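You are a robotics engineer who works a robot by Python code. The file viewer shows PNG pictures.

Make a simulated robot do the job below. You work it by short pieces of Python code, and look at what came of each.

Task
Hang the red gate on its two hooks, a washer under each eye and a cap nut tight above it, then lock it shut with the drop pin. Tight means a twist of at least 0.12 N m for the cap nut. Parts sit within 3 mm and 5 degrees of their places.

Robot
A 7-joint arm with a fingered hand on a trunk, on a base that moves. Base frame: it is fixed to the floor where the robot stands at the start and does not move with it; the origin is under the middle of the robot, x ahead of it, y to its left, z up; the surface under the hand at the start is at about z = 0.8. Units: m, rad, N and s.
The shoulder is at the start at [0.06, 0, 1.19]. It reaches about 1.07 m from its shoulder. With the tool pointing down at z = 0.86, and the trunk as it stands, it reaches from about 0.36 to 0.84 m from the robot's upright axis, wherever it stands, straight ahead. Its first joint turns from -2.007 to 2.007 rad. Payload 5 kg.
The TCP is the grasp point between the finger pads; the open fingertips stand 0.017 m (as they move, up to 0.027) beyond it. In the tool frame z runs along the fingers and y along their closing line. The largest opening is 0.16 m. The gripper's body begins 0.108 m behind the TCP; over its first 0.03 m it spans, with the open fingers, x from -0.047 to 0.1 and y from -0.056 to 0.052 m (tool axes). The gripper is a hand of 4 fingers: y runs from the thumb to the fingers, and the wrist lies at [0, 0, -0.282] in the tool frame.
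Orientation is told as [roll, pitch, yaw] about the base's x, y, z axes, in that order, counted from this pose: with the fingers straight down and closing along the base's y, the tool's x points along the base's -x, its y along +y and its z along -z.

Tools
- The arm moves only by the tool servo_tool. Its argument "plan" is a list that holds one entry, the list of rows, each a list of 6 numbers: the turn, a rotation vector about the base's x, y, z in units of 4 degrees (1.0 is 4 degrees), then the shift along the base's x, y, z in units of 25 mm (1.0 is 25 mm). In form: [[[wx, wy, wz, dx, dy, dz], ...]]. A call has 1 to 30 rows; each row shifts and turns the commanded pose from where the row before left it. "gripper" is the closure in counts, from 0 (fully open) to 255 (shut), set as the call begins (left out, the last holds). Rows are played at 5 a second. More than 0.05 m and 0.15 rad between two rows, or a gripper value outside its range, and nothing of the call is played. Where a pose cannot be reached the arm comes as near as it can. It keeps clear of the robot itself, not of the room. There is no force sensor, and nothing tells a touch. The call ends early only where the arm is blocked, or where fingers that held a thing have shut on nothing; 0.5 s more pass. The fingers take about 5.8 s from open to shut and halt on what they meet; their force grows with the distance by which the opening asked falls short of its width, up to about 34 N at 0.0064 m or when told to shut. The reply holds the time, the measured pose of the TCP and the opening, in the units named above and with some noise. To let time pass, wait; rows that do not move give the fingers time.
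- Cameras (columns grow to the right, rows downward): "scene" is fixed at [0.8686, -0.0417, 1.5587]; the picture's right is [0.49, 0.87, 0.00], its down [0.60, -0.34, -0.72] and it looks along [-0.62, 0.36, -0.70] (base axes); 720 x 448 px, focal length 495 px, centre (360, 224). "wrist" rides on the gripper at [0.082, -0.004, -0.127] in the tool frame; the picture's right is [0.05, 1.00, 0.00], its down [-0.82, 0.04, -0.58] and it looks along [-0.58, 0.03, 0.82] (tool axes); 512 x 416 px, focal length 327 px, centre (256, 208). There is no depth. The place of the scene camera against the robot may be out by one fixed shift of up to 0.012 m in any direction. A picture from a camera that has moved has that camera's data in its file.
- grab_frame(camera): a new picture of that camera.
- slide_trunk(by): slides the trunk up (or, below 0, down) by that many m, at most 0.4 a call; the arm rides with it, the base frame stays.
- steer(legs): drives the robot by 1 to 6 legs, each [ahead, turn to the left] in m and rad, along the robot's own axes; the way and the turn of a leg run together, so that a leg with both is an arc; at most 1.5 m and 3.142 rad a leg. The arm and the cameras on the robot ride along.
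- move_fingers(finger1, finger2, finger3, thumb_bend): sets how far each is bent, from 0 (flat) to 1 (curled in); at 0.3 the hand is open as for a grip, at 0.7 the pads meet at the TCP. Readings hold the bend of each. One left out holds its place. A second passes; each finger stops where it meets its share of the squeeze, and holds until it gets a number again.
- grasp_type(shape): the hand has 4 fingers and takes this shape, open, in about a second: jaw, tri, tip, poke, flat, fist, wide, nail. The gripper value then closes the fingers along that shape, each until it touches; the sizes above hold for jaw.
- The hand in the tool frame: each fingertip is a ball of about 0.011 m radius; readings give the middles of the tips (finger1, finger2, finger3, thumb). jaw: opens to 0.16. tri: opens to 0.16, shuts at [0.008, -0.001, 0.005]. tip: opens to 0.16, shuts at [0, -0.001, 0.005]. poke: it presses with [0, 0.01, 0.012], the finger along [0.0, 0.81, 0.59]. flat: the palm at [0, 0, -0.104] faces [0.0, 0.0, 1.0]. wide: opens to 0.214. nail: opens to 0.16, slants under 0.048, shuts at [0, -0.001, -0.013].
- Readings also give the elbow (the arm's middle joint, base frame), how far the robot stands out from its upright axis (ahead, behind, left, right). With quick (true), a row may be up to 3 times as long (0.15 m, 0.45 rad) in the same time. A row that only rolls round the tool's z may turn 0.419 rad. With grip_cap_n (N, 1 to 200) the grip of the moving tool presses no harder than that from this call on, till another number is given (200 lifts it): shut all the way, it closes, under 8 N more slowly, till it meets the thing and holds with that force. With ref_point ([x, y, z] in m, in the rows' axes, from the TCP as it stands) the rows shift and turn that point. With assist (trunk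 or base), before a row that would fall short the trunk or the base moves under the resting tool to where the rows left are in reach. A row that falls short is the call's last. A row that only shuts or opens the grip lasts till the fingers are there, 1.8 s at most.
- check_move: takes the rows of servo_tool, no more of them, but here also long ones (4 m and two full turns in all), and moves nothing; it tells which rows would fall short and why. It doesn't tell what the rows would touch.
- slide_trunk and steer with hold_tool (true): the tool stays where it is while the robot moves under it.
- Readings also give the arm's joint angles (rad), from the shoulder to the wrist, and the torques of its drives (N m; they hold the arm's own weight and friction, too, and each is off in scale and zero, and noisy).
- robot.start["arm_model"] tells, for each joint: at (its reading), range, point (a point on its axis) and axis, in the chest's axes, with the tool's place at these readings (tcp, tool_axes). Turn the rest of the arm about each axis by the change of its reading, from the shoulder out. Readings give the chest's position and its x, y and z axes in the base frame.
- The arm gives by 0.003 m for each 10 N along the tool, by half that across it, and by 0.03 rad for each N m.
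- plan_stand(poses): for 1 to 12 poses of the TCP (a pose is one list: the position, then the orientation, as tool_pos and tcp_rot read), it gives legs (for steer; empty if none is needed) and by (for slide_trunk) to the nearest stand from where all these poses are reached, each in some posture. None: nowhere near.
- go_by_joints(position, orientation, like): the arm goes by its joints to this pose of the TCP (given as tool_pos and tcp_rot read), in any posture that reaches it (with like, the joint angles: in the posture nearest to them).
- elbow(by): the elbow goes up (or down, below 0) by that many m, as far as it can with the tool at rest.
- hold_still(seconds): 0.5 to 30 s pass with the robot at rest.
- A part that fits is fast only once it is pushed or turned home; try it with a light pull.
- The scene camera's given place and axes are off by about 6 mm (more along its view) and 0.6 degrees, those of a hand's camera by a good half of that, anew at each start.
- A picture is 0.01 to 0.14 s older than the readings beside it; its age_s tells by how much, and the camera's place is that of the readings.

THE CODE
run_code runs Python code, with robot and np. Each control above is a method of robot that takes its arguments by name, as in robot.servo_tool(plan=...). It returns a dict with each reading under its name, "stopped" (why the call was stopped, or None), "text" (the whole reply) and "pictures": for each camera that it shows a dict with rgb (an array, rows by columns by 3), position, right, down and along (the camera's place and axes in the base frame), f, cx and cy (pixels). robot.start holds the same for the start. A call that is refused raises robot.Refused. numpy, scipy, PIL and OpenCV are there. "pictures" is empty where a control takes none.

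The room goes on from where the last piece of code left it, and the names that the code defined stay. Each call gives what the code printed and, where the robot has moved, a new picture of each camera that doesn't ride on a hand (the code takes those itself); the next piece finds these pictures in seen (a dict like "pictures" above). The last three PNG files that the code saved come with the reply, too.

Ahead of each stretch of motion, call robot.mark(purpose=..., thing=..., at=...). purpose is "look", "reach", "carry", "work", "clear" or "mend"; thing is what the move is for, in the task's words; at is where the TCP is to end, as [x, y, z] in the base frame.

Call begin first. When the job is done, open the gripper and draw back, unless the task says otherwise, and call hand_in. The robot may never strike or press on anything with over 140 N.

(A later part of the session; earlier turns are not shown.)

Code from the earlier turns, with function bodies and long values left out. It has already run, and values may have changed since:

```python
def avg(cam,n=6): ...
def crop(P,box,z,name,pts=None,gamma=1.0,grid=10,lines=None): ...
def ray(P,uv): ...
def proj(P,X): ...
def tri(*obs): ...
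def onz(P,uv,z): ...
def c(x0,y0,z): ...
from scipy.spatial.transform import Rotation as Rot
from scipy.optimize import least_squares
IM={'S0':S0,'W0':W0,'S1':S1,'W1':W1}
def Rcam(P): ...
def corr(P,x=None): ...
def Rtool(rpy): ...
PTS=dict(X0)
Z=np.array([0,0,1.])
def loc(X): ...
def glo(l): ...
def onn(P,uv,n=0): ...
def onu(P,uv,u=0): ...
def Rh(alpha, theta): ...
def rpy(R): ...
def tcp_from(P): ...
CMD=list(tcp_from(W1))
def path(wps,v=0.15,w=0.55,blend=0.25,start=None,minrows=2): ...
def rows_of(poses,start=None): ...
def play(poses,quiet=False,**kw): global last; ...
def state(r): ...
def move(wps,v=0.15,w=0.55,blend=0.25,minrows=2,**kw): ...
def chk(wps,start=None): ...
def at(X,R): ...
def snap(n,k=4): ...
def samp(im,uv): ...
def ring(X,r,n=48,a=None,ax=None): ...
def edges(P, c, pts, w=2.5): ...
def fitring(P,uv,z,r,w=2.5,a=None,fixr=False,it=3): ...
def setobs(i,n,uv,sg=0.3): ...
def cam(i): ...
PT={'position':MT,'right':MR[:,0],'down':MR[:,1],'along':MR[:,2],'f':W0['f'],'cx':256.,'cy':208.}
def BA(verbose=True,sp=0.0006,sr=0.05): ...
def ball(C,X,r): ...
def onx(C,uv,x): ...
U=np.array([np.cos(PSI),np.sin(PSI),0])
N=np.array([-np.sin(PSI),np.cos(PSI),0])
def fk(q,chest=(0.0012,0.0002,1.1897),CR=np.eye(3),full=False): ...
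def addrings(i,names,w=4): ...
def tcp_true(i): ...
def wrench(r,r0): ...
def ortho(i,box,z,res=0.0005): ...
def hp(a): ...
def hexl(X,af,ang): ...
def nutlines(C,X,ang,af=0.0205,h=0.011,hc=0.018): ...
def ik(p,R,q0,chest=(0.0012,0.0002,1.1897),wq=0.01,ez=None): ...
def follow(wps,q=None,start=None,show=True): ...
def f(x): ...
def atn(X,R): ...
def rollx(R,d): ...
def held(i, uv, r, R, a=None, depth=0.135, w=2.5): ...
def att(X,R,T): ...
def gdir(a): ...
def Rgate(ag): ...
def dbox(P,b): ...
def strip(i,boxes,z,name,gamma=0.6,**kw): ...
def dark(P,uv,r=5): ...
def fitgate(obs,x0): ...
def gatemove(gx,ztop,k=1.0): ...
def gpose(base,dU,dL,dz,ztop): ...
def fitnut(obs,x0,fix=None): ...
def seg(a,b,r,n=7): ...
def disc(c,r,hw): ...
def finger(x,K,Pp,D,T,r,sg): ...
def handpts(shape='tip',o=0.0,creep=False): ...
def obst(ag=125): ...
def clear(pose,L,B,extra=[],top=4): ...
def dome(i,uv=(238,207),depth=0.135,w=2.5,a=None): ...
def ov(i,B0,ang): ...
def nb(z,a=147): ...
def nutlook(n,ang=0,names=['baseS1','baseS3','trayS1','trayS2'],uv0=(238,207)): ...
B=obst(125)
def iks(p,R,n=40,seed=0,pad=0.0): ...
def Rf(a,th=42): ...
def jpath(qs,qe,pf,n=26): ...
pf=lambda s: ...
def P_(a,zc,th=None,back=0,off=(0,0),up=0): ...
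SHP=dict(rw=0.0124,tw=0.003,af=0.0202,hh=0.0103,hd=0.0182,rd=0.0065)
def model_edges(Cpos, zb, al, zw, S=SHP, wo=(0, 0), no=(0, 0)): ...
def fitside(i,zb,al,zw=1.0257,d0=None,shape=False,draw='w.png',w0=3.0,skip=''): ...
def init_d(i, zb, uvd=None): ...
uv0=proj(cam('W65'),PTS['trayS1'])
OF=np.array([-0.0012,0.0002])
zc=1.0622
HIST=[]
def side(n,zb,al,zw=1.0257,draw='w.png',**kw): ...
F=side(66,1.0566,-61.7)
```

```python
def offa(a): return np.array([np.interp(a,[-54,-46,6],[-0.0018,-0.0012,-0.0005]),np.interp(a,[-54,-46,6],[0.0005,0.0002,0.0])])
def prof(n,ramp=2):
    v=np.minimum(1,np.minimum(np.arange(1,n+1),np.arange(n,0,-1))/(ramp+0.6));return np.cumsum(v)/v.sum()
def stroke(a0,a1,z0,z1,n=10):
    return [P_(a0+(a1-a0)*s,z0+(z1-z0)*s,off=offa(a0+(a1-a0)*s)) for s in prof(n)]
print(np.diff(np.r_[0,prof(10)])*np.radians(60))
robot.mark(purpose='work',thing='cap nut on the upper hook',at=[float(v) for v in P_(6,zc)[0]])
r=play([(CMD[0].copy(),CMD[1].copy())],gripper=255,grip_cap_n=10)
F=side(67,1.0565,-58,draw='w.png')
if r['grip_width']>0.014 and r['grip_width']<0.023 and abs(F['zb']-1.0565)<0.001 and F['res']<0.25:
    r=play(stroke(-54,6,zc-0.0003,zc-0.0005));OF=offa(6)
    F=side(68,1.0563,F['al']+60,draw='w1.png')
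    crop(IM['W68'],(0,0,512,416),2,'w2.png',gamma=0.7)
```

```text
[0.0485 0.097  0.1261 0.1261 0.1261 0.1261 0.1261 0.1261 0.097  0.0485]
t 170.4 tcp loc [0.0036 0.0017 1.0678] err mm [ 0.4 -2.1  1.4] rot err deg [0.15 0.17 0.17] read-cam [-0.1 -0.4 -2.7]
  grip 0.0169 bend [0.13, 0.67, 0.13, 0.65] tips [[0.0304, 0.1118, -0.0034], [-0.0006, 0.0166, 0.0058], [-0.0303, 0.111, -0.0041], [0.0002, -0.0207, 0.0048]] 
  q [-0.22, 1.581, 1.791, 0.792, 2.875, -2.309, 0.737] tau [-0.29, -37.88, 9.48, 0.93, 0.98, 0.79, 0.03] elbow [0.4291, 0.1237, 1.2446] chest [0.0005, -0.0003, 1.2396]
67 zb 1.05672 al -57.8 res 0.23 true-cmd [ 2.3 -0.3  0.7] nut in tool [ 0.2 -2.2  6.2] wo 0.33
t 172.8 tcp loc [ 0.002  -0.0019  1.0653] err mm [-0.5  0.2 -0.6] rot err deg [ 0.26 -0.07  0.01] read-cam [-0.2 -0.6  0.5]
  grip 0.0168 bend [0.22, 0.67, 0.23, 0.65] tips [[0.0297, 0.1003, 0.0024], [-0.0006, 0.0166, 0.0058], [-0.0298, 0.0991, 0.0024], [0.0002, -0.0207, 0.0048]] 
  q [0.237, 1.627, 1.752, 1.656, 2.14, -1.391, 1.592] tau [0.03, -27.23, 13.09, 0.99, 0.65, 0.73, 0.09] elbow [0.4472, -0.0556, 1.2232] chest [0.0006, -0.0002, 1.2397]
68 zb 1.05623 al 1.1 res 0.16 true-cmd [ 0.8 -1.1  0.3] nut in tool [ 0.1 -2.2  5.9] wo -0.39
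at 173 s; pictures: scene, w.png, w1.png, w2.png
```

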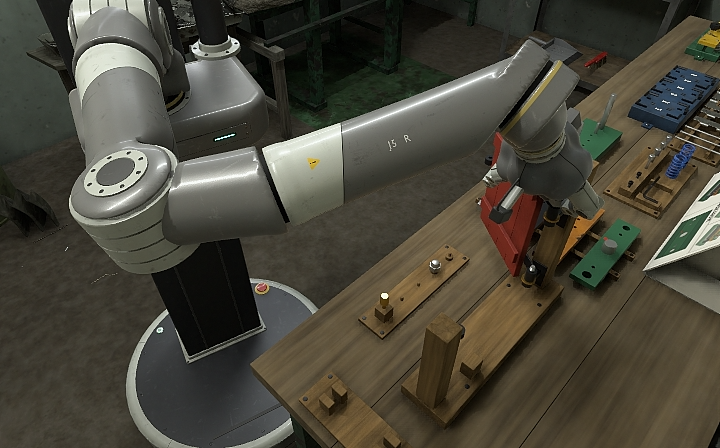

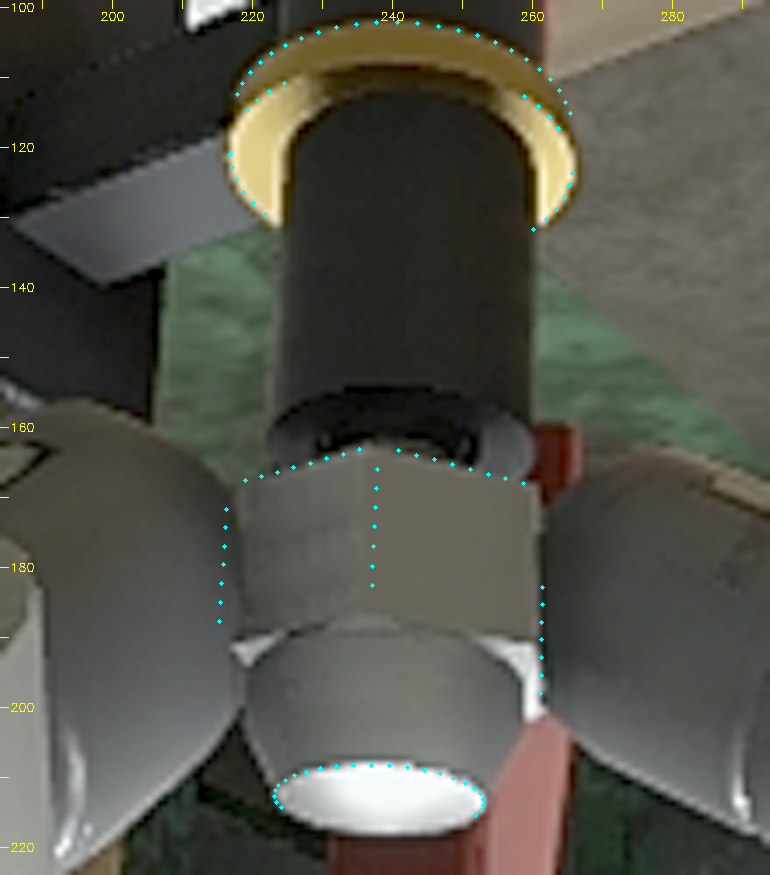

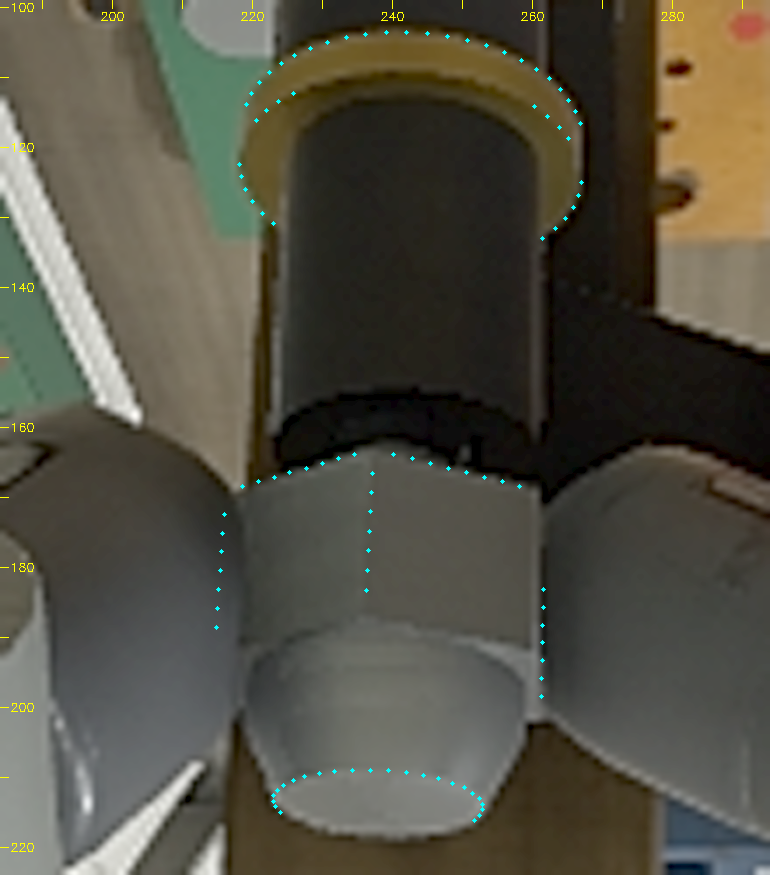

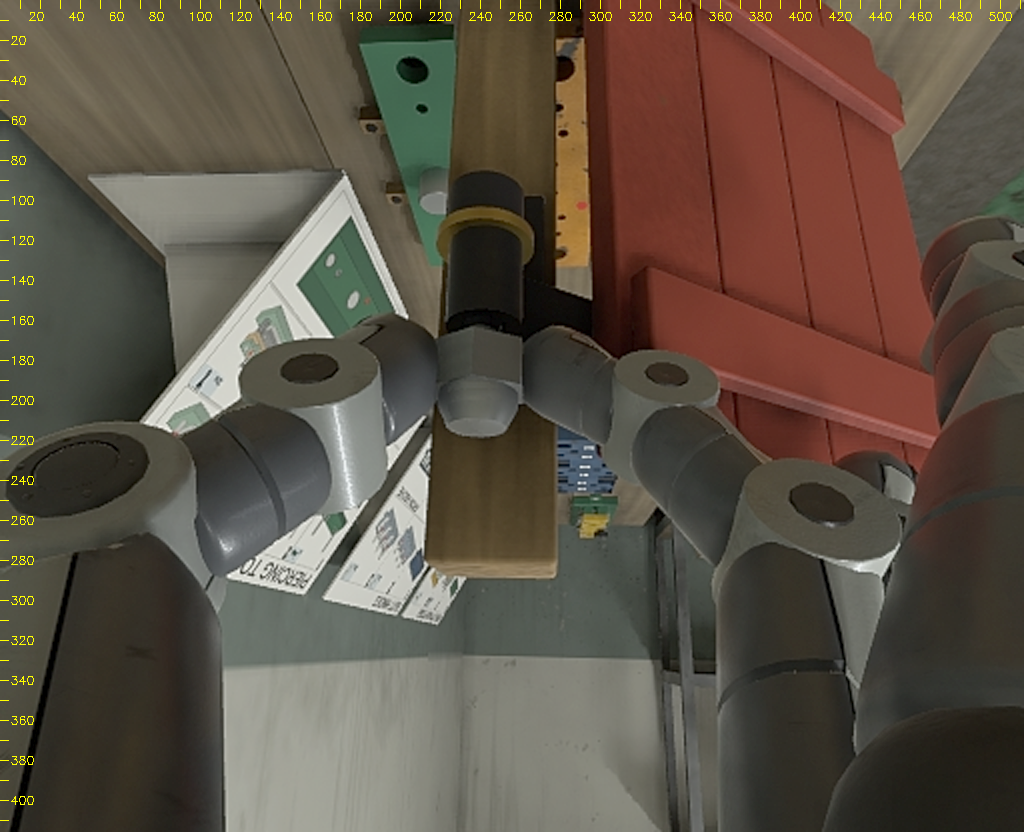

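```python
def offa(a): return np.array([np.interp(a,[-54,-46,6],[-0.0019,-0.0013,-0.0008]),np.interp(a,[-54,-46,6],[0.0005,0.0003,0.0008])])
def ret(a0,a1,z,n=10,bk=0.012):
    out=[(CMD[0].copy(),CMD[1].copy())]
    for s in prof(n):
        a=a0+(a1-a0)*s;e=max(np.sin(np.pi*s),0)**0.7;p,R=P_(a,z,off=offa(a),back=bk*e);out.append((p-R[:,1]*0.0009*min(1,2*e),R))
    return out
ps=ret(6,-53,1.0613)
print([clear(p,handpts('tip',0.006),B,top=1)[0] for p in ps])
r=play(ps,gripper=212);OF=offa(-53)
F=side(69,1.0563,-59)
```

```text
[(3.4, 'f2', 'gate'), (6.4, 'f2', 'gate'), (9.4, 'f2', 'gate'), (11.8, 'f2', 'gate'), (15.1, 'f2', 'gate'), (18.3, 'f2', 'gate'), (14.3, 'th', 'post'), (9.6, 'th', 'post'), (5.7, 'th', 'post'), (3.1, 'th', 'post'), (1.8, 'th', 'post')]
t 176.1 tcp loc [0.001  0.0018 1.0663] err mm [-0.3 -0.2  0.8] rot err deg [ 0.21  0.14 -0.03] read-cam [-0.2 -0.3 -1.3]
  grip 0.0269 bend [0.01, 0.63, 0.01, 0.63] tips [[0.0294, 0.1249, -0.0147], [-0.0005, 0.024, 0.0061], [-0.03, 0.1249, -0.0147], [0.0009, -0.0264, 0.0041]] 
  q [-0.209, 1.585, 1.791, 0.813, 2.855, -2.278, 0.738] tau [-0.63, -36.96, 9.58, 2.37, 0.88, 0.87, 0.09] elbow [0.432, 0.1176, 1.2446] chest [0.0003, -0.0005, 1.2404]
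69 zb 1.05637 al -60.8 res 0.11 true-cmd [ 0.9 -0.6  0.8] nut in tool [ 0.9 -0.5  5.2] wo 0.32
at 176 s; pictures: scene, w.png
```

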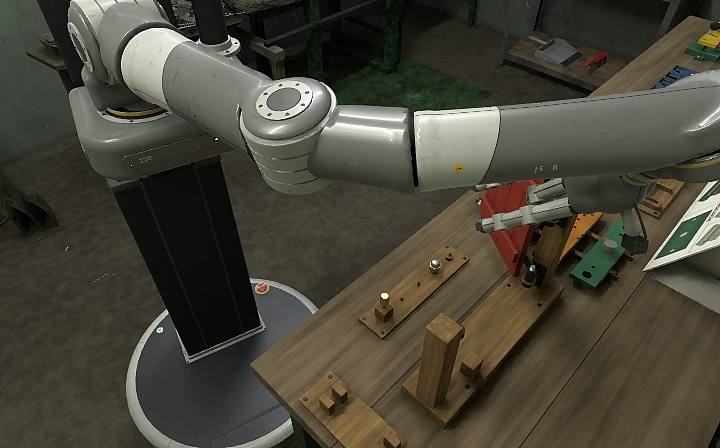

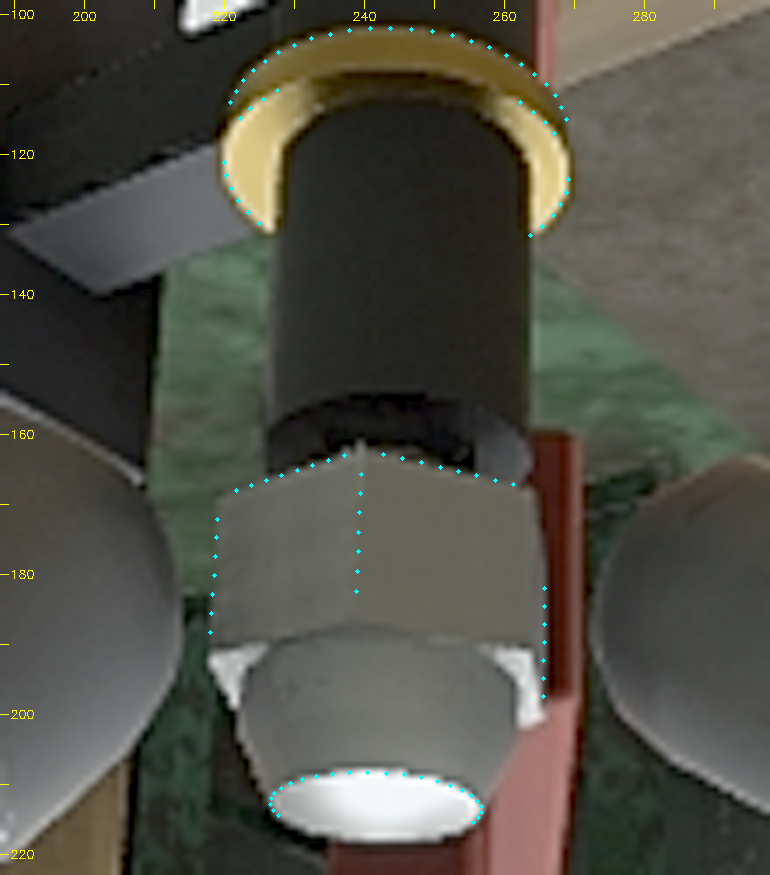

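```python
def offa(a): return np.array([np.interp(a,[-54,-46,6],[-0.0011,-0.001,-0.0008]),np.interp(a,[-54,-46,6],[0.0004,0.0004,0.0007])])
NI=[70];A0,A1=-53,7
def brief(r): print('   t',r['t'],'grip',r['grip_width'],'tips',r['fingertips'][1],r['fingertips'][3],'q5',r['joint angles'][4],'tau',r['joint torques'],'elb',r['elbow'][2])
def turn(zb,zw=1.0257,cap=10,press=0.0008,a1=None,n=10):
    global OF
    a1=A1 if a1 is None else a1;z=zb+ZG
    r=play([(CMD[0].copy(),CMD[1].copy())]+stroke(A0,a1,z-press*0.7,z-press,n),quiet=True,gripper=255,grip_cap_n=cap);OF=offa(a1);brief(r)
    F=side(NI[0],zb,a1-5,zw,draw='w1.png');NI[0]+=1;F['r']=r;return F
def back(zb,al,zw=1.0257,a1=None):
    global OF
    r=play(ret(A1 if a1 is None else a1,A0,zb+ZG),quiet=True,gripper=212);OF=offa(A0);brief(r)
    F=side(NI[0],zb,al,zw,draw='w.png');NI[0]+=1;F['r']=r;return F
ZG=0.0049
def cycles(k,zb,zw=1.0257,**kw):
    for _ in range(k):
        F=turn(zb,zw,**kw)
        if F['r']['stopped'] or abs(F['al']-(A1-5))>3.5 or F['res']>0.3 or abs(F['zb']-zb)>0.001: print('halt after stroke');return F
        F=back(zb,F['al']-61,zw)
        if F['r']['stopped'] or F['res']>0.25 or abs(F['al']-(A0-7))>5: print('halt after return');return F
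        zb=F['zb']
    return F
F=cycles(3,1.05637)
```

```text
t 179.3 grip 0.0153 tips [-0.0002, 0.0181, 0.0055] [0.0001, -0.0213, 0.0038] q5 2.142 tau [0.53, -26.92, 13.6, -0.26, 0.31, 0.45, 0.09] elb 1.2309
70 zb 1.05603 al 1.6 res 0.15 true-cmd [ 0.5 -0.2  0.9] nut in tool [ 0.4 -0.8  5. ] wo -0.25
   t 182.7 grip 0.0254 tips [0.0003, 0.0243, 0.0069] [-0.0006, -0.0263, 0.0039] q5 2.833 tau [-0.27, -37.81, 9.05, 2.83, 0.86, 0.77, 0.1] elb 1.2428
71 zb 1.05611 al -59.3 res 0.12 true-cmd [ 1.6 -1.4  0.8] nut in tool [ 0.9 -2.3  5.5] wo 0.37
   t 186.1 grip 0.0153 tips [-0.0005, 0.0169, 0.0052] [-0.0005, -0.0211, 0.0036] q5 2.11 tau [-0.36, -27.72, 13.45, 1.42, 0.52, 0.7, 0.07] elb 1.2228
72 zb 1.05582 al 2.4 res 0.18 true-cmd [ 0.8 -0.9  1. ] nut in tool [ 0.2 -1.4  5.3] wo -0.13
   t 189.6 grip 0.0263 tips [0.0002, 0.0238, 0.0058] [-0.0001, -0.0276, 0.0045] q5 2.854 tau [-0.83, -37.39, 9.13, 1.51, 0.9, 0.88, 0.11] elb 1.2482
73 zb 1.05583 al -58.2 res 0.18 true-cmd [2.2 0.3 1.1] nut in tool [-0.2 -1.7  6.7] wo 0.51
   t 193.0 grip 0.0155 tips [0.0005, 0.0171, 0.0064] [0.0003, -0.0202, 0.0037] q5 2.115 tau [-1.25, -27.08, 12.96, 1.78, 0.77, 1.0, 0.05] elb 1.2306
74 zb 1.05566 al 3.0 res 0.12 true-cmd [ 1.4 -0.6  1.4] nut in tool [-0.2 -1.   5.8] wo -0.22
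   t 196.4 grip 0.0256 tips [-0.001, 0.0243, 0.0061] [0.0004, -0.026, 0.0036] q5 2.852 tau [-0.66, -36.48, 9.43, 2.3, 0.94, 0.79, 0.09] elb 1.2445
75 zb 1.05577 al -57.6 res 0.11 true-cmd [2.7 0.  1.7] nut in tool [-0.1 -2.2  7.1] wo 0.48
at 196 s; pictures: scene, w1.png, w.png
```

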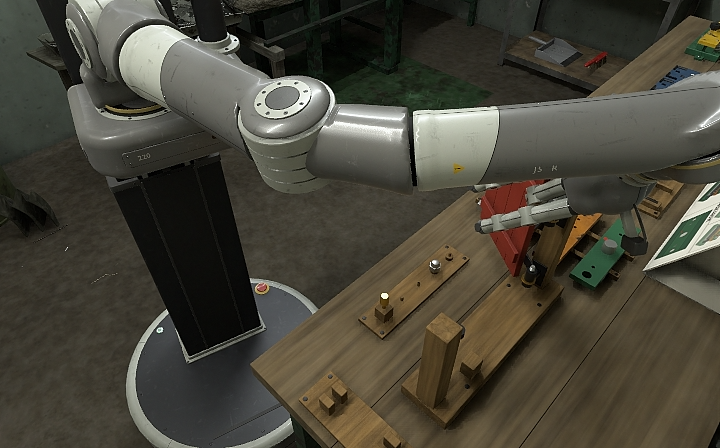

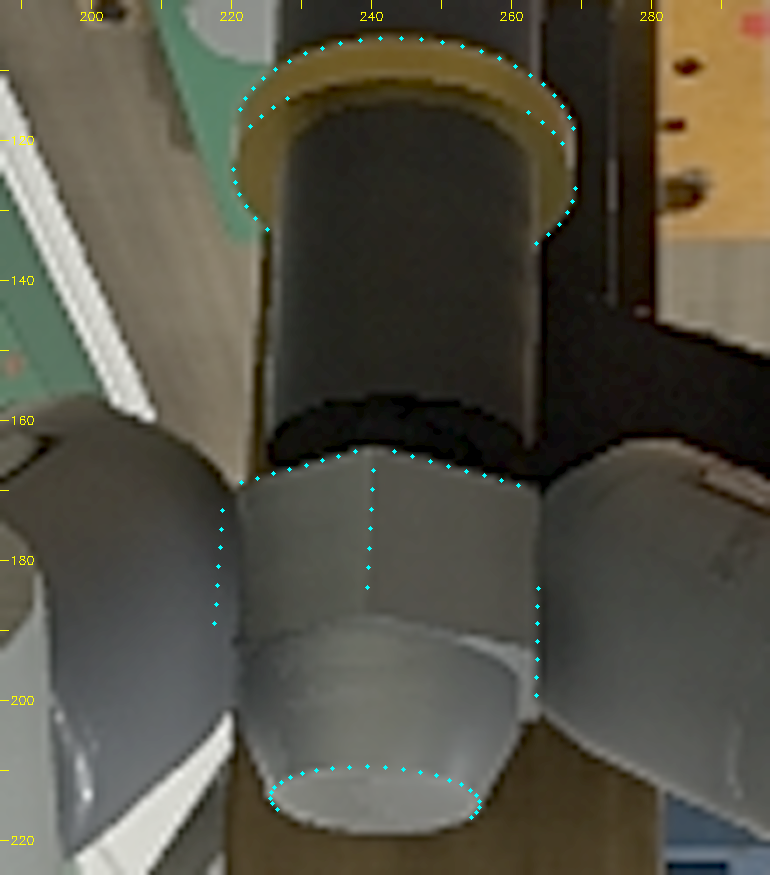

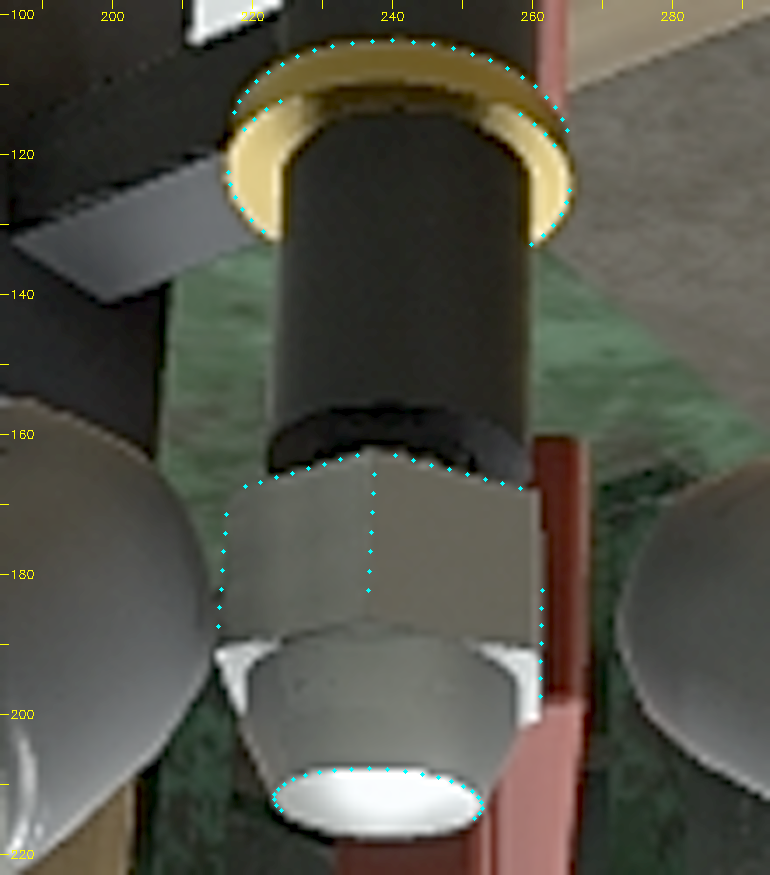

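```python
def ret(a0,a1,z,n=10,bk=0.012):
    out=[(CMD[0]+0.0003*Z,CMD[1].copy()),(CMD[0]+0.0008*Z-0.0005*CMD[1][:,2],CMD[1].copy())]
    for s in prof(n):
        a=a0+(a1-a0)*s;e=max(np.sin(np.pi*s),0)**0.7;p,R=P_(a,z,off=offa(a),back=bk*e);out.append((p-R[:,1]*0.0009*min(1,2*e),R))
    return out
def err_of(F): return loc(F['p'])-loc(CMD[0])+np.r_[OF,-0.0006]
def resync(e,g=0.5):
    d=np.clip(g*e,-0.001,0.001);CMD[0]=CMD[0]+d[0]*U+d[1]*N+d[2]*Z
EB=[err_of(F)]
def cycles(k,zb,zw=1.0257,**kw):
    for _ in range(k):
        F=turn(zb,zw,**kw)
        if F['r']['stopped'] or abs(F['al']-(A1-4.5))>3.0 or F['res']>0.3 or abs(F['zb']-zb)>0.001: print('halt after stroke');return F
        resync((err_of(F)+EB[0])/2)
        F=back(zb-0.0002,F['al']-61,zw);EB[0]=err_of(F)
        if F['r']['stopped'] or F['res']>0.25 or abs(F['al']-(A0-6))>4: print('halt after return');return F
        zb=F['zb']
    return F
F=cycles(5,1.05572)
```

```text
t 199.8 grip 0.0159 tips [-0.0005, 0.0164, 0.0054] [-0.0001, -0.0206, 0.0039] q5 2.119 tau [-0.57, -27.71, 12.85, 0.92, 0.41, 0.69, 0.04] elb 1.2294
76 zb 1.05562 al 3.3 res 0.14 true-cmd [ 1.9 -0.9  1.9] nut in tool [-0.4 -1.2  6.5] wo -0.22
   t 203.5 grip 0.0263 tips [-0.0001, 0.0247, 0.0063] [0.0004, -0.0263, 0.0045] q5 2.85 tau [-1.7, -37.12, 9.69, 1.83, 0.97, 0.75, 0.02] elb 1.2443
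77 zb 1.05542 al -57.2 res 0.11 true-cmd [ 1.6 -0.   0.3] nut in tool [-0.4 -1.4  5.5] wo 0.43
   t 206.7 grip 0.0162 tips [-0.0007, 0.0165, 0.0057] [0.0002, -0.0209, 0.004] q5 2.122 tau [-1.31, -27.71, 15.09, 0.32, 0.53, 1.08, 0.02] elb 1.2323
78 zb 1.05525 al 3.7 res 0.14 true-cmd [ 1.2 -0.5  0.5] nut in tool [-0.5 -0.9  5.1] wo -0.09
   t 210.2 grip 0.0261 tips [-0.0001, 0.0242, 0.0069] [-0.0005, -0.0264, 0.0045] q5 2.833 tau [-0.17, -37.2, 9.43, 1.92, 0.89, 0.79, 0.09] elb 1.2451
79 zb 1.05532 al -56.7 res 0.11 true-cmd [0.8 0.  1.1] nut in tool [ 0.3 -0.7  5.9] wo 0.48
   t 213.3 grip 0.0165 tips [0.0001, 0.0168, 0.0061] [0.0001, -0.0209, 0.004] q5 2.128 tau [0.12, -27.57, 13.59, 0.74, 0.65, 0.87, 0.04] elb 1.2321
80 zb 1.05501 al 3.6 res 0.12 true-cmd [ 0.9 -0.5  0.9] nut in tool [ 0.1 -1.   5.3] wo -0.24
   t 216.7 grip 0.0284 tips [-0.0001, 0.0241, 0.006] [-0.0001, -0.0263, 0.0039] q5 2.838 tau [0.21, -37.05, 8.6, 2.6, 0.82, 0.83, 0.09] elb 1.2479
81 zb 1.05505 al -56.3 res 0.10 true-cmd [1.5 0.  1. ] nut in tool [-0.  -1.3  6.1] wo 0.45
   t 220.5 grip 0.0156 tips [0.0002, 0.0171, 0.0055] [0.0003, -0.0213, 0.0037] q5 2.124 tau [0.32, -29.08, 15.05, 0.79, 0.57, 1.31, 0.11] elb 1.2362
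82 zb 1.05493 al 3.6 res 0.16 true-cmd [ 1.9 -0.4  1.5] nut in tool [-0.5 -0.8  6.1] wo -0.23
   t 224.1 grip 0.0251 tips [-0.0001, 0.0238, 0.0069] [0.0, -0.0259, 0.0038] q5 2.866 tau [-0.2, -37.24, 9.44, 1.16, 1.02, 0.68, 0.07] elb 1.2474
83 zb 1.05482 al -56.8 res 0.11 true-cmd [2.2 0.2 1.6] nut in tool [-0.1 -1.8  6.9] wo 0.43
   t 227.3 grip 0.0154 tips [-0.0005, 0.0164, 0.0062] [-0.0003, -0.0202, 0.0037] q5 2.135 tau [-0.52, -27.27, 12.53, 0.57, 0.58, 0.52, -0.01] elb 1.239
84 zb 1.05456 al 3.9 res 0.10 true-cmd [ 1.7 -1.   1.6] nut in tool [-0.3 -1.4  6.3] wo -0.18
   t 230.9 grip 0.0272 tips [-0.0003, 0.024, 0.0063] [0.0006, -0.0262, 0.0035] q5 2.845 tau [-0.2, -37.87, 9.29, 1.84, 0.88, 0.82, 0.11] elb 1.2474
85 zb 1.05465 al -55.8 res 0.11 true-cmd [ 1.7 -0.4  1.7] nut in tool [ 0.5 -1.6  6.5] wo 0.37
at 231 s; pictures: scene, w1.png, w.png
```

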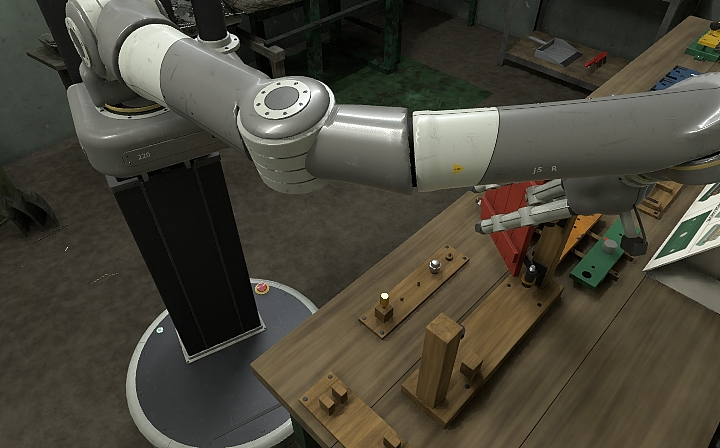

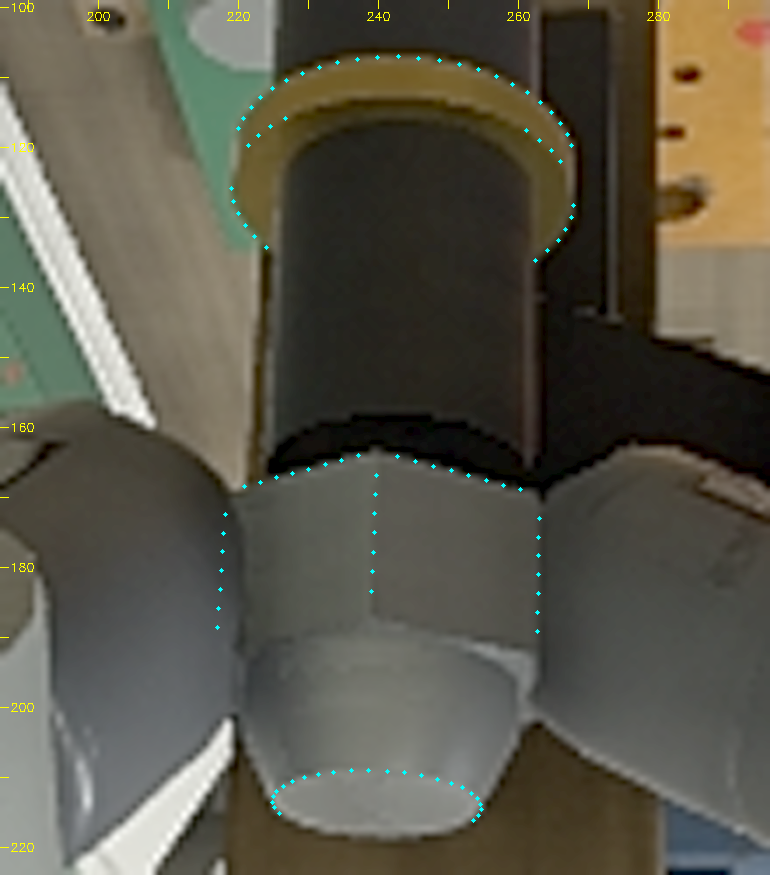

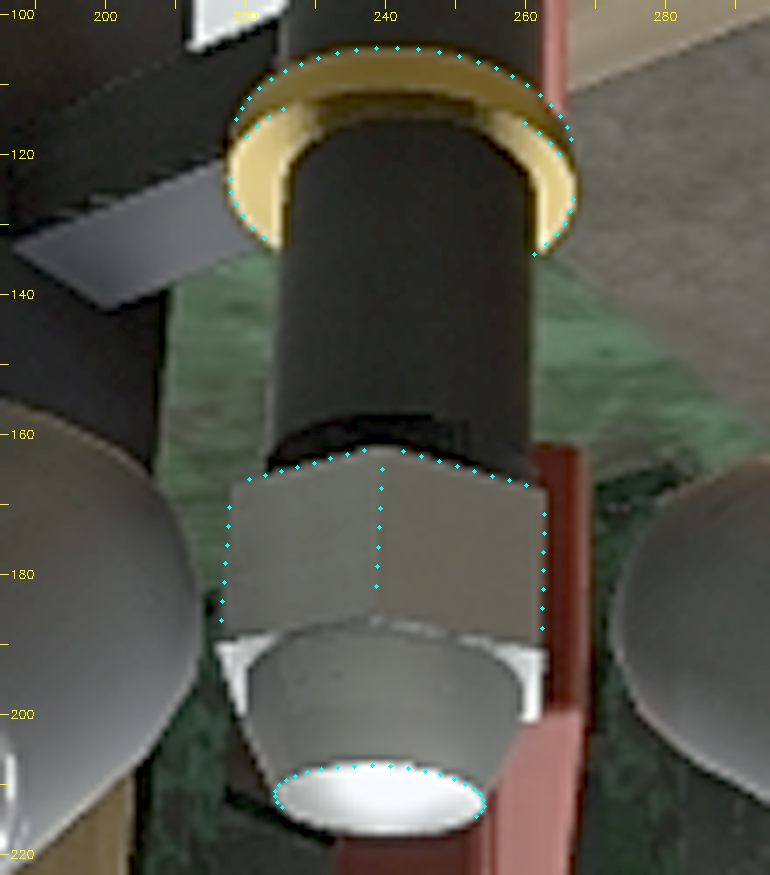

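```python
def cycles(k,zb,zw=1.0257,lag=3.5,**kw):
    for _ in range(k):
        F=turn(zb,zw,**kw)
        if F['r']['stopped'] or abs(F['al']-(A1-lag))>2.2 or F['res']>0.3 or abs(F['zb']-zb)>0.001: print('halt after stroke');return F
        resync((err_of(F)+EB[0])/2,0.6)
        F=back(zb-0.0002,F['al']-60,zw);EB[0]=err_of(F)
        if F['r']['stopped'] or F['res']>0.25 or abs(F['al']-(A0-lag))>3.5: print('halt after return');return F
        zb=F['zb']
    return F
F=cycles(6,1.05462)
```

```text
t 234.3 grip 0.0161 tips [0.0002, 0.0172, 0.0061] [-0.0001, -0.0215, 0.0038] q5 2.136 tau [0.02, -28.1, 14.47, 0.07, 0.42, 1.02, 0.04] elb 1.2403
86 zb 1.05629 al 3.3 res 0.19 true-cmd [ 1.5 -1.2  2.3] nut in tool [-0.9 -1.6  5.2] wo -0.19
halt after stroke
at 234 s; pictures: scene, w1.png
```

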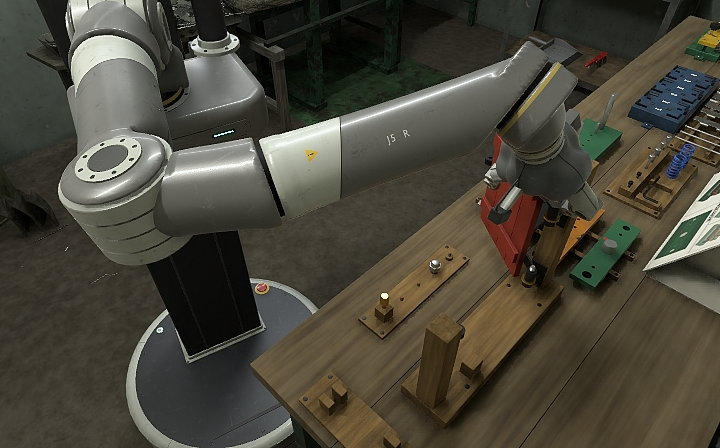

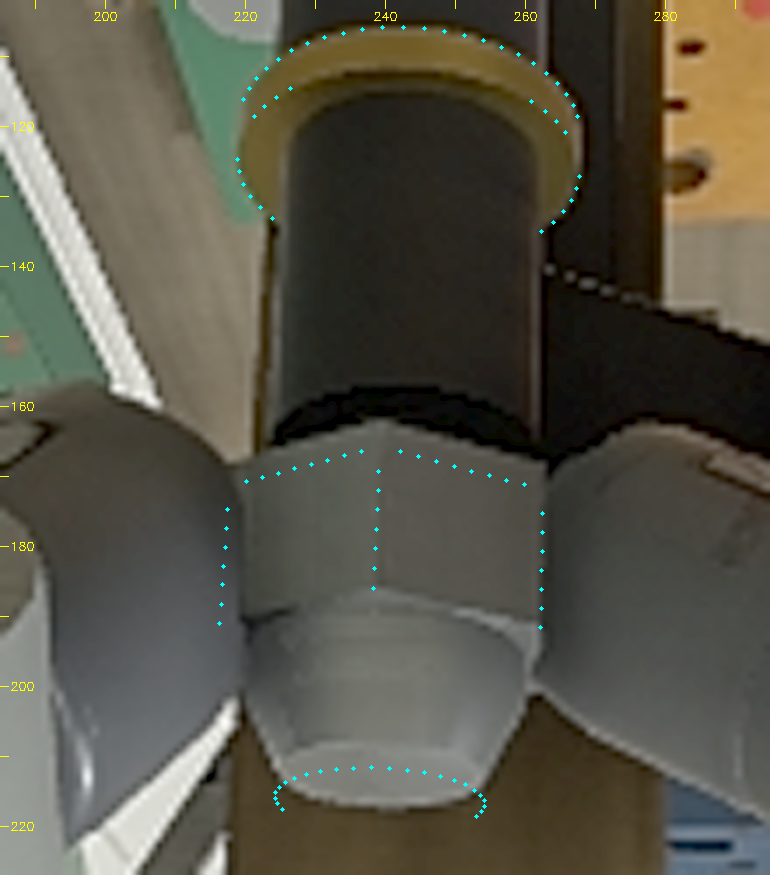

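```python
def coarse(i,zb,al,zw,d0,rng=6):
    C=dict(corr(IM[i]));C['position']=C['position']+d0[0]*U+d0[1]*N+d0[2]*Z
    E=model_edges(C['position'],zb,al,zw);X=np.array([e[0] for e in E]);uv=proj(C,X);t=proj(C,X+1e-4*np.array([e[1] for e in E]))-uv;nn=np.c_[-t[:,1],t[:,0]];nn/=np.linalg.norm(nn,axis=1)[:,None]
    g=np.arange(-rng,rng+0.1,0.5);Sft=np.array([[a,b] for a in g for b in g])
    q=uv[None]+Sft[:,None];sc=np.sqrt(np.linalg.norm(samp(IM[i]['rgb'],q+0.7*nn)-samp(IM[i]['rgb'],q-0.7*nn),axis=-1)).sum(1)
    s=Sft[sc.argmax()];dep=(glo([0,0,zb])-C['position'])@C['along'];v=-(s[0]*C['right']+s[1]*C['down'])*dep/C['f']
    return d0+np.array([v@U,v@N,v[2]])
def side(n,zb,al,zw=1.0257,draw='w.png',new=True,**kw):
    i='W%s'%n
    if new: IM[i]=avg('wrist',2)
    p,R=tcp_from(IM[i]);d0=loc(CMD[0])-np.r_[OF,-0.0008]-loc(p);d0=coarse(i,zb,al,zw,d0)
    F=fitside(i,zb,al,zw,d0=d0,draw=draw,w0=2.2,**kw);HIST.append((n,F))
    print(n,'zb %.5f al %.1f res %.2f'%(F['zb'],F['al'],F['res']),'true-cmd',((loc(F['p'])-loc(CMD[0]))*1000).round(1),'nut in tool',(F['nut']*1000).round(1),'wo %.2f'%(F['wo']*1000))
    return F
F=side(86,1.0545,3,new=False,draw='w2.png')
if abs(F['zb']-1.0544)<0.0003 and abs(F['al']-3.5)<1.5:
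    resync((err_of(F)+EB[0])/2,0.6)
    F=back(F['zb'],F['al']-60);EB[0]=err_of(F)
    F=cycles(5,F['zb'])
```

```text
86 zb 1.05452 al 3.4 res 0.12 true-cmd [ 1.6 -1.2  2.3] nut in tool [ 0.2 -1.6  6.7] wo -0.15
   t 238.0 grip 0.0266 tips [0.0001, 0.024, 0.0069] [0.0002, -0.0256, 0.0041] q5 2.848 tau [-0.81, -38.02, 9.67, 2.23, 0.96, 0.84, 0.09] elb 1.2467
87 zb 1.05448 al -56.9 res 0.10 true-cmd [1.6 0.  1. ] nut in tool [-0.1 -1.4  6.1] wo 0.46
   t 241.5 grip 0.0156 tips [0.0, 0.0168, 0.0057] [0.0003, -0.0206, 0.0032] q5 2.143 tau [-0.22, -27.24, 13.99, -0.11, 0.35, 0.74, -0.01] elb 1.2429
88 zb 1.05413 al 3.7 res 0.13 true-cmd [ 1.3 -0.3  1.1] nut in tool [-0.1 -0.7  5.7] wo -0.14
   t 245.2 grip 0.0261 tips [-0.0004, 0.0245, 0.0068] [-0.0002, -0.0264, 0.0044] q5 2.852 tau [-0.47, -37.06, 9.7, 1.82, 0.86, 0.85, 0.1] elb 1.2476
89 zb 1.05431 al -56.4 res 0.11 true-cmd [ 1.5 -1.   0.3] nut in tool [ 0.2 -1.8  5. ] wo 0.51
   t 248.4 grip 0.0141 tips [0.0, 0.017, 0.0058] [-0.0002, -0.0207, 0.0037] q5 2.15 tau [0.84, -28.34, 13.46, -0.53, 0.11, 0.66, 0.09] elb 1.2443
90 zb 1.05394 al 3.8 res 0.14 true-cmd [ 0.7 -0.6  0.4] nut in tool [-0.  -1.1  4.8] wo -0.22
   t 252.0 grip 0.0243 tips [-0.0003, 0.0236, 0.0075] [-0.0002, -0.0261, 0.0057] q5 2.868 tau [-0.6, -37.3, 9.95, 1.76, 0.85, 0.66, 0.1] elb 1.2481
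91 zb 1.05405 al -56.1 res 0.17 true-cmd [ 2.1 -0.5  1.2] nut in tool [ 0.2 -2.1  6.2] wo 0.49
   t 255.2 grip 0.0133 tips [-0.0002, 0.0172, 0.0065] [0.0003, -0.0204, 0.0045] q5 2.15 tau [0.11, -26.92, 13.61, 0.11, 0.44, 0.66, 0.03] elb 1.2448
92 zb 1.05376 al 3.8 res 0.12 true-cmd [ 1.4 -0.6  1.1] nut in tool [-0.2 -1.   5.7] wo -0.17
   t 258.7 grip 0.0267 tips [0.0003, 0.0245, 0.0077] [0.0002, -0.0267, 0.0043] q5 2.857 tau [-0.26, -37.38, 9.19, 1.91, 0.86, 0.72, 0.04] elb 1.2474
93 zb 1.05391 al -56.4 res 0.11 true-cmd [ 1.3 -0.3  1. ] nut in tool [ 0.2 -1.3  5.7] wo 0.44
   t 261.9 grip 0.0158 tips [-0.0001, 0.0163, 0.0055] [-0.0003, -0.0221, 0.0043] q5 2.14 tau [0.5, -27.84, 13.72, -0.33, 0.31, 0.51, 0.05] elb 1.2504
94 zb 1.05361 al 3.3 res 0.15 true-cmd [ 1.3 -1.2  0.9] nut in tool [-0.4 -1.6  5.6] wo -0.17
   t 265.5 grip 0.0262 tips [-0.0003, 0.0237, 0.0065] [0.0002, -0.0256, 0.004] q5 2.873 tau [-0.43, -37.1, 9.03, 1.39, 0.83, 0.78, 0.08] elb 1.251
95 zb 1.05358 al -56.8 res 0.10 true-cmd [ 1.  -0.1  0.8] nut in tool [ 0.3 -0.9  5.7] wo 0.52
   t 268.7 grip 0.0149 tips [-0.0001, 0.017, 0.0055] [-0.0004, -0.0211, 0.0037] q5 2.164 tau [-0.02, -27.36, 12.71, -0.48, 0.36, 0.57, 0.08] elb 1.251
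96 zb 1.05340 al 3.4 res 0.13 true-cmd [ 1.7 -0.8  1.1] nut in tool [-0.5 -1.2  5.8] wo -0.14
   t 272.4 grip 0.0265 tips [-0.0002, 0.0244, 0.0066] [0.0003, -0.0274, 0.0042] q5 2.859 tau [-0.57, -37.42, 9.23, 1.0, 0.85, 0.79, 0.12] elb 1.2546
97 zb 1.05348 al -56.7 res 0.11 true-cmd [ 1.6 -0.8  1.4] nut in tool [ 0.7 -1.8  5.9] wo 0.43
at 272 s; pictures: scene, w2.png, w1.png, w.png
```

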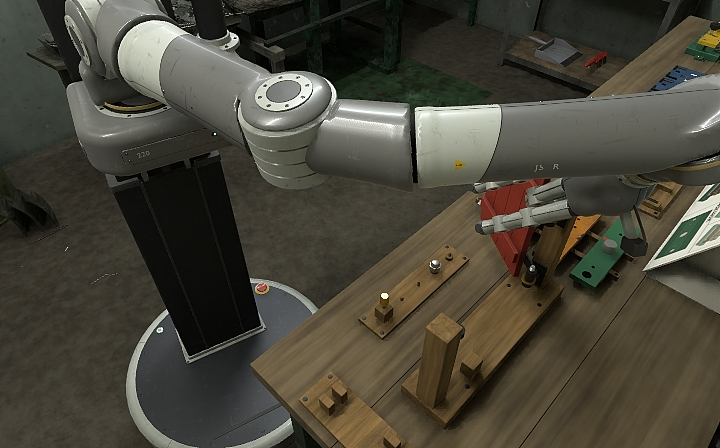

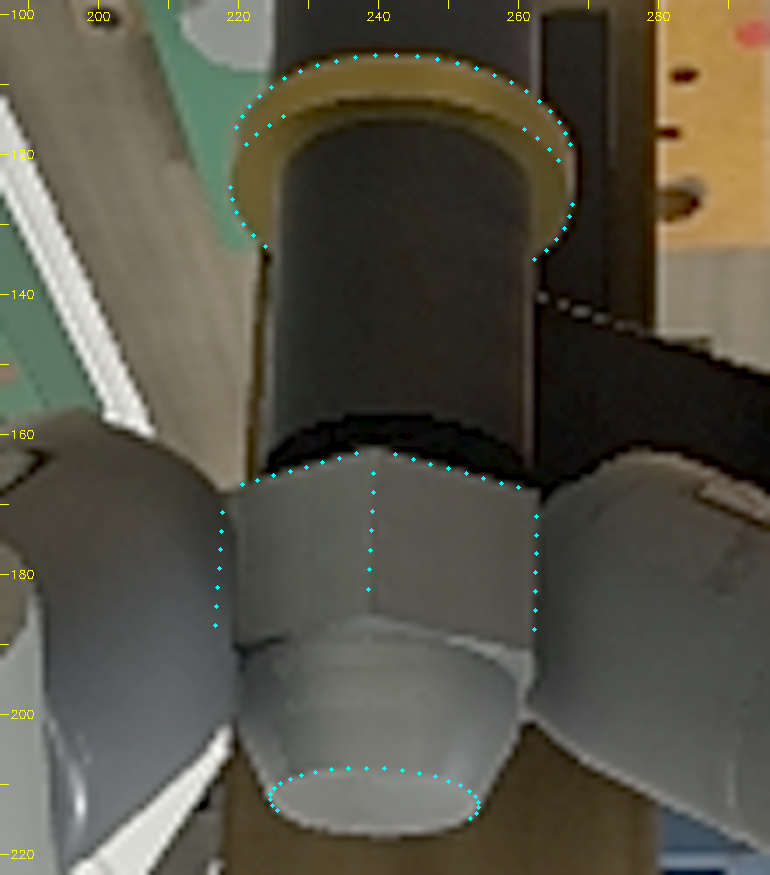

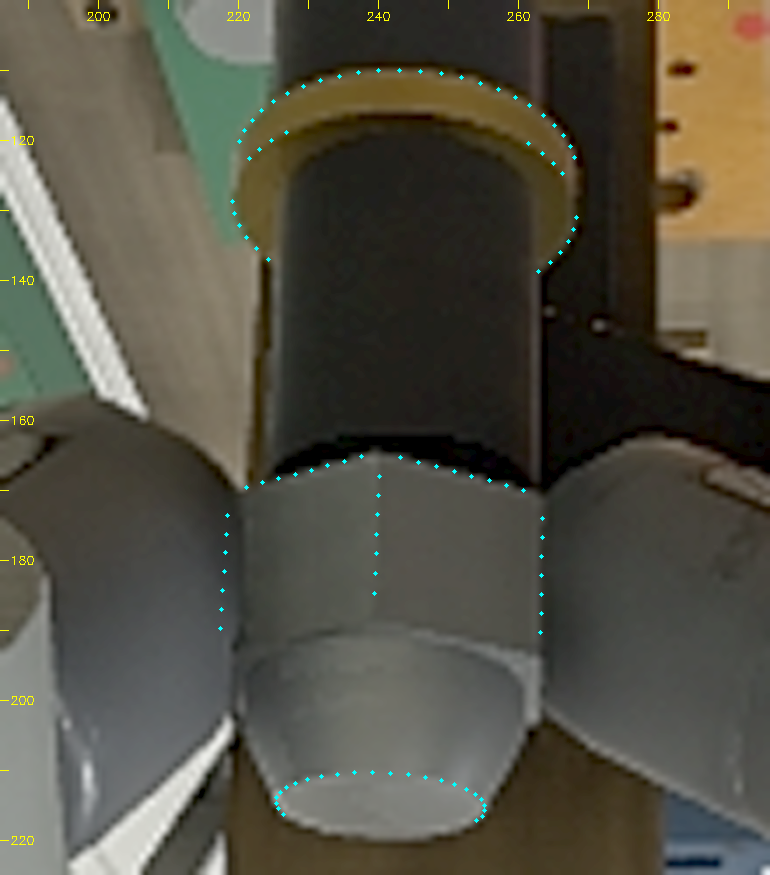

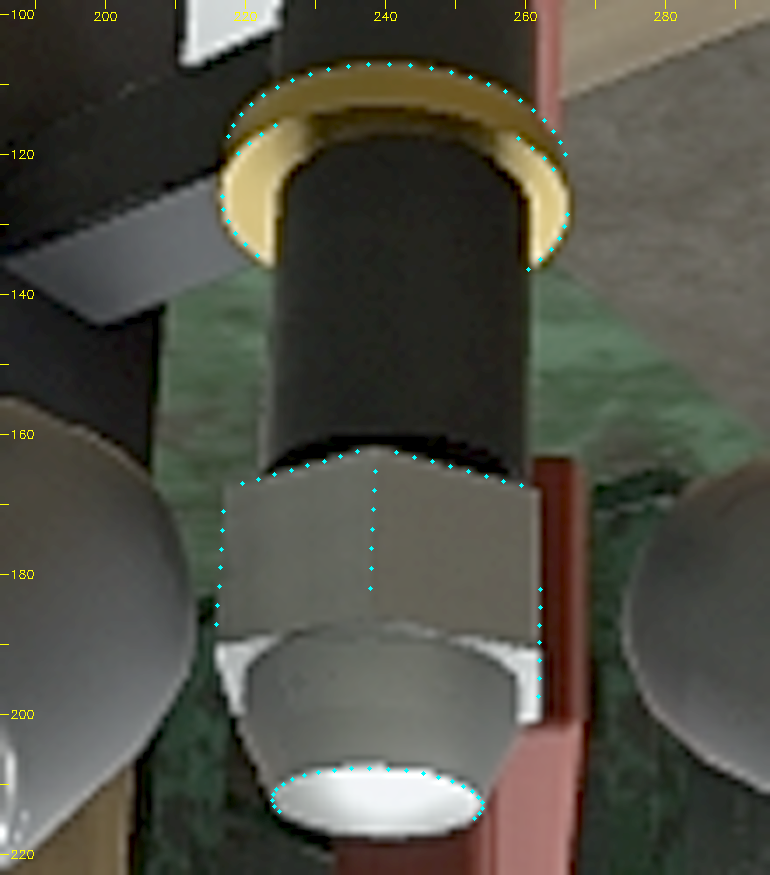

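```python
F=cycles(6,1.05343,cap=13)
```

```text
t 275.6 grip 0.0141 tips [0.0001, 0.0173, 0.0054] [0.0, -0.0211, 0.0042] q5 2.152 tau [0.84, -26.63, 13.35, 0.08, 0.26, 0.24, 0.03] elb 1.2522
98 zb 1.05319 al 3.8 res 0.13 true-cmd [ 1.1 -0.4  1.2] nut in tool [ 0.  -0.9  5.6] wo -0.20
   t 279.1 grip 0.0275 tips [-0.0003, 0.0242, 0.006] [-0.0008, -0.0256, 0.0038] q5 2.869 tau [-1.17, -36.34, 9.28, 1.2, 0.89, 0.81, 0.05] elb 1.2487
99 zb 1.05314 al -56.5 res 0.11 true-cmd [1.4 0.5 0.4] nut in tool [-0.5 -0.9  5.8] wo 0.49
   t 282.5 grip 0.016 tips [-0.0002, 0.018, 0.0057] [-0.0001, -0.0203, 0.0041] q5 2.166 tau [-0.88, -28.02, 14.74, 0.38, 0.81, 1.3, 0.03] elb 1.2537
100 zb 1.05292 al 4.6 res 0.13 true-cmd [1.8 0.  0.7] nut in tool [-0.8 -0.4  5.6] wo -0.20
   t 286.2 grip 0.0255 tips [0.0002, 0.0243, 0.0063] [-0.0001, -0.026, 0.0044] q5 2.882 tau [-1.53, -36.55, 9.33, 1.27, 0.86, 0.81, 0.06] elb 1.2505
101 zb 1.05304 al -55.3 res 0.11 true-cmd [ 1.  -0.3  1.9] nut in tool [ 0.9 -1.1  6.4] wo 0.38
   t 289.5 grip 0.0154 tips [0.0006, 0.0186, 0.0064] [-0.0001, -0.0193, 0.0045] q5 2.157 tau [-0.57, -25.64, 11.97, 1.02, 0.64, 0.45, 0.09] elb 1.2466
102 zb 1.05271 al 4.9 res 0.16 true-cmd [0.7 0.2 1.4] nut in tool [ 0.5 -0.3  5.5] wo -0.13
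   t 293.1 grip 0.0254 tips [-0.0002, 0.0239, 0.0066] [-0.0008, -0.0266, 0.0048] q5 2.876 tau [-0.49, -36.6, 9.39, 1.75, 0.86, 0.87, 0.04] elb 1.2473
103 zb 1.05292 al -55.8 res 0.11 true-cmd [ 1.5 -0.   1.3] nut in tool [ 0.1 -1.3  6.2] wo 0.44
   t 296.2 grip 0.0146 tips [0.0008, 0.017, 0.0053] [0.0003, -0.0193, 0.0046] q5 2.162 tau [-0.41, -27.28, 13.0, 0.74, 0.83, 0.37, 0.06] elb 1.248
104 zb 1.05253 al 3.6 res 0.14 true-cmd [ 1.6 -0.2  0.9] nut in tool [-0.4 -0.6  5.8] wo -0.03
   t 299.9 grip 0.0278 tips [0.0009, 0.0235, 0.0061] [0.0006, -0.0259, 0.0042] q5 2.871 tau [-1.11, -36.19, 9.65, 1.37, 0.89, 0.8, 0.09] elb 1.2435
105 zb 1.05261 al -55.9 res 0.11 true-cmd [ 1.6 -0.7  0.7] nut in tool [ 0.3 -1.7  5.6] wo 0.46
   t 303.2 grip 0.017 tips [0.0001, 0.0159, 0.0066] [0.0006, -0.0222, 0.0037] q5 2.164 tau [1.08, -27.1, 13.0, -0.84, 0.2, 0.6, 0.08] elb 1.247
106 zb 1.05228 al 3.6 res 0.13 true-cmd [ 0.4 -1.1  0.3] nut in tool [ 0.1 -1.6  4.6] wo -0.18
   t 306.9 grip 0.0271 tips [-0.0004, 0.0236, 0.0053] [-0.0003, -0.0272, 0.0035] q5 2.882 tau [-1.04, -37.37, 9.26, 1.7, 0.88, 0.81, 0.07] elb 1.2462
107 zb 1.05241 al -56.0 res 0.10 true-cmd [1.6 0.2 1.5] nut in tool [ 0.2 -1.2  6.6] wo 0.42
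   t 310.1 grip 0.0156 tips [-0.0011, 0.0173, 0.006] [-0.0005, -0.0214, 0.004] q5 2.162 tau [0.06, -27.65, 13.96, -0.72, 0.22, 1.06, -0.05] elb 1.2455
108 zb 1.05207 al 4.3 res 0.11 true-cmd [ 1.6 -0.5  1.6] nut in tool [-0.1 -0.9  6.3] wo -0.24
   t 313.6 grip 0.0265 tips [-0.0001, 0.0244, 0.0066] [0.0001, -0.0256, 0.0047] q5 2.875 tau [-0.51, -37.35, 9.05, 1.42, 0.92, 0.82, 0.12] elb 1.2477
109 zb 1.05224 al -55.3 res 0.19 true-cmd [1.  0.4 0.9] nut in tool [-0.1 -0.6  6. ] wo 0.39
at 314 s; pictures: scene, w1.png, w.png
```

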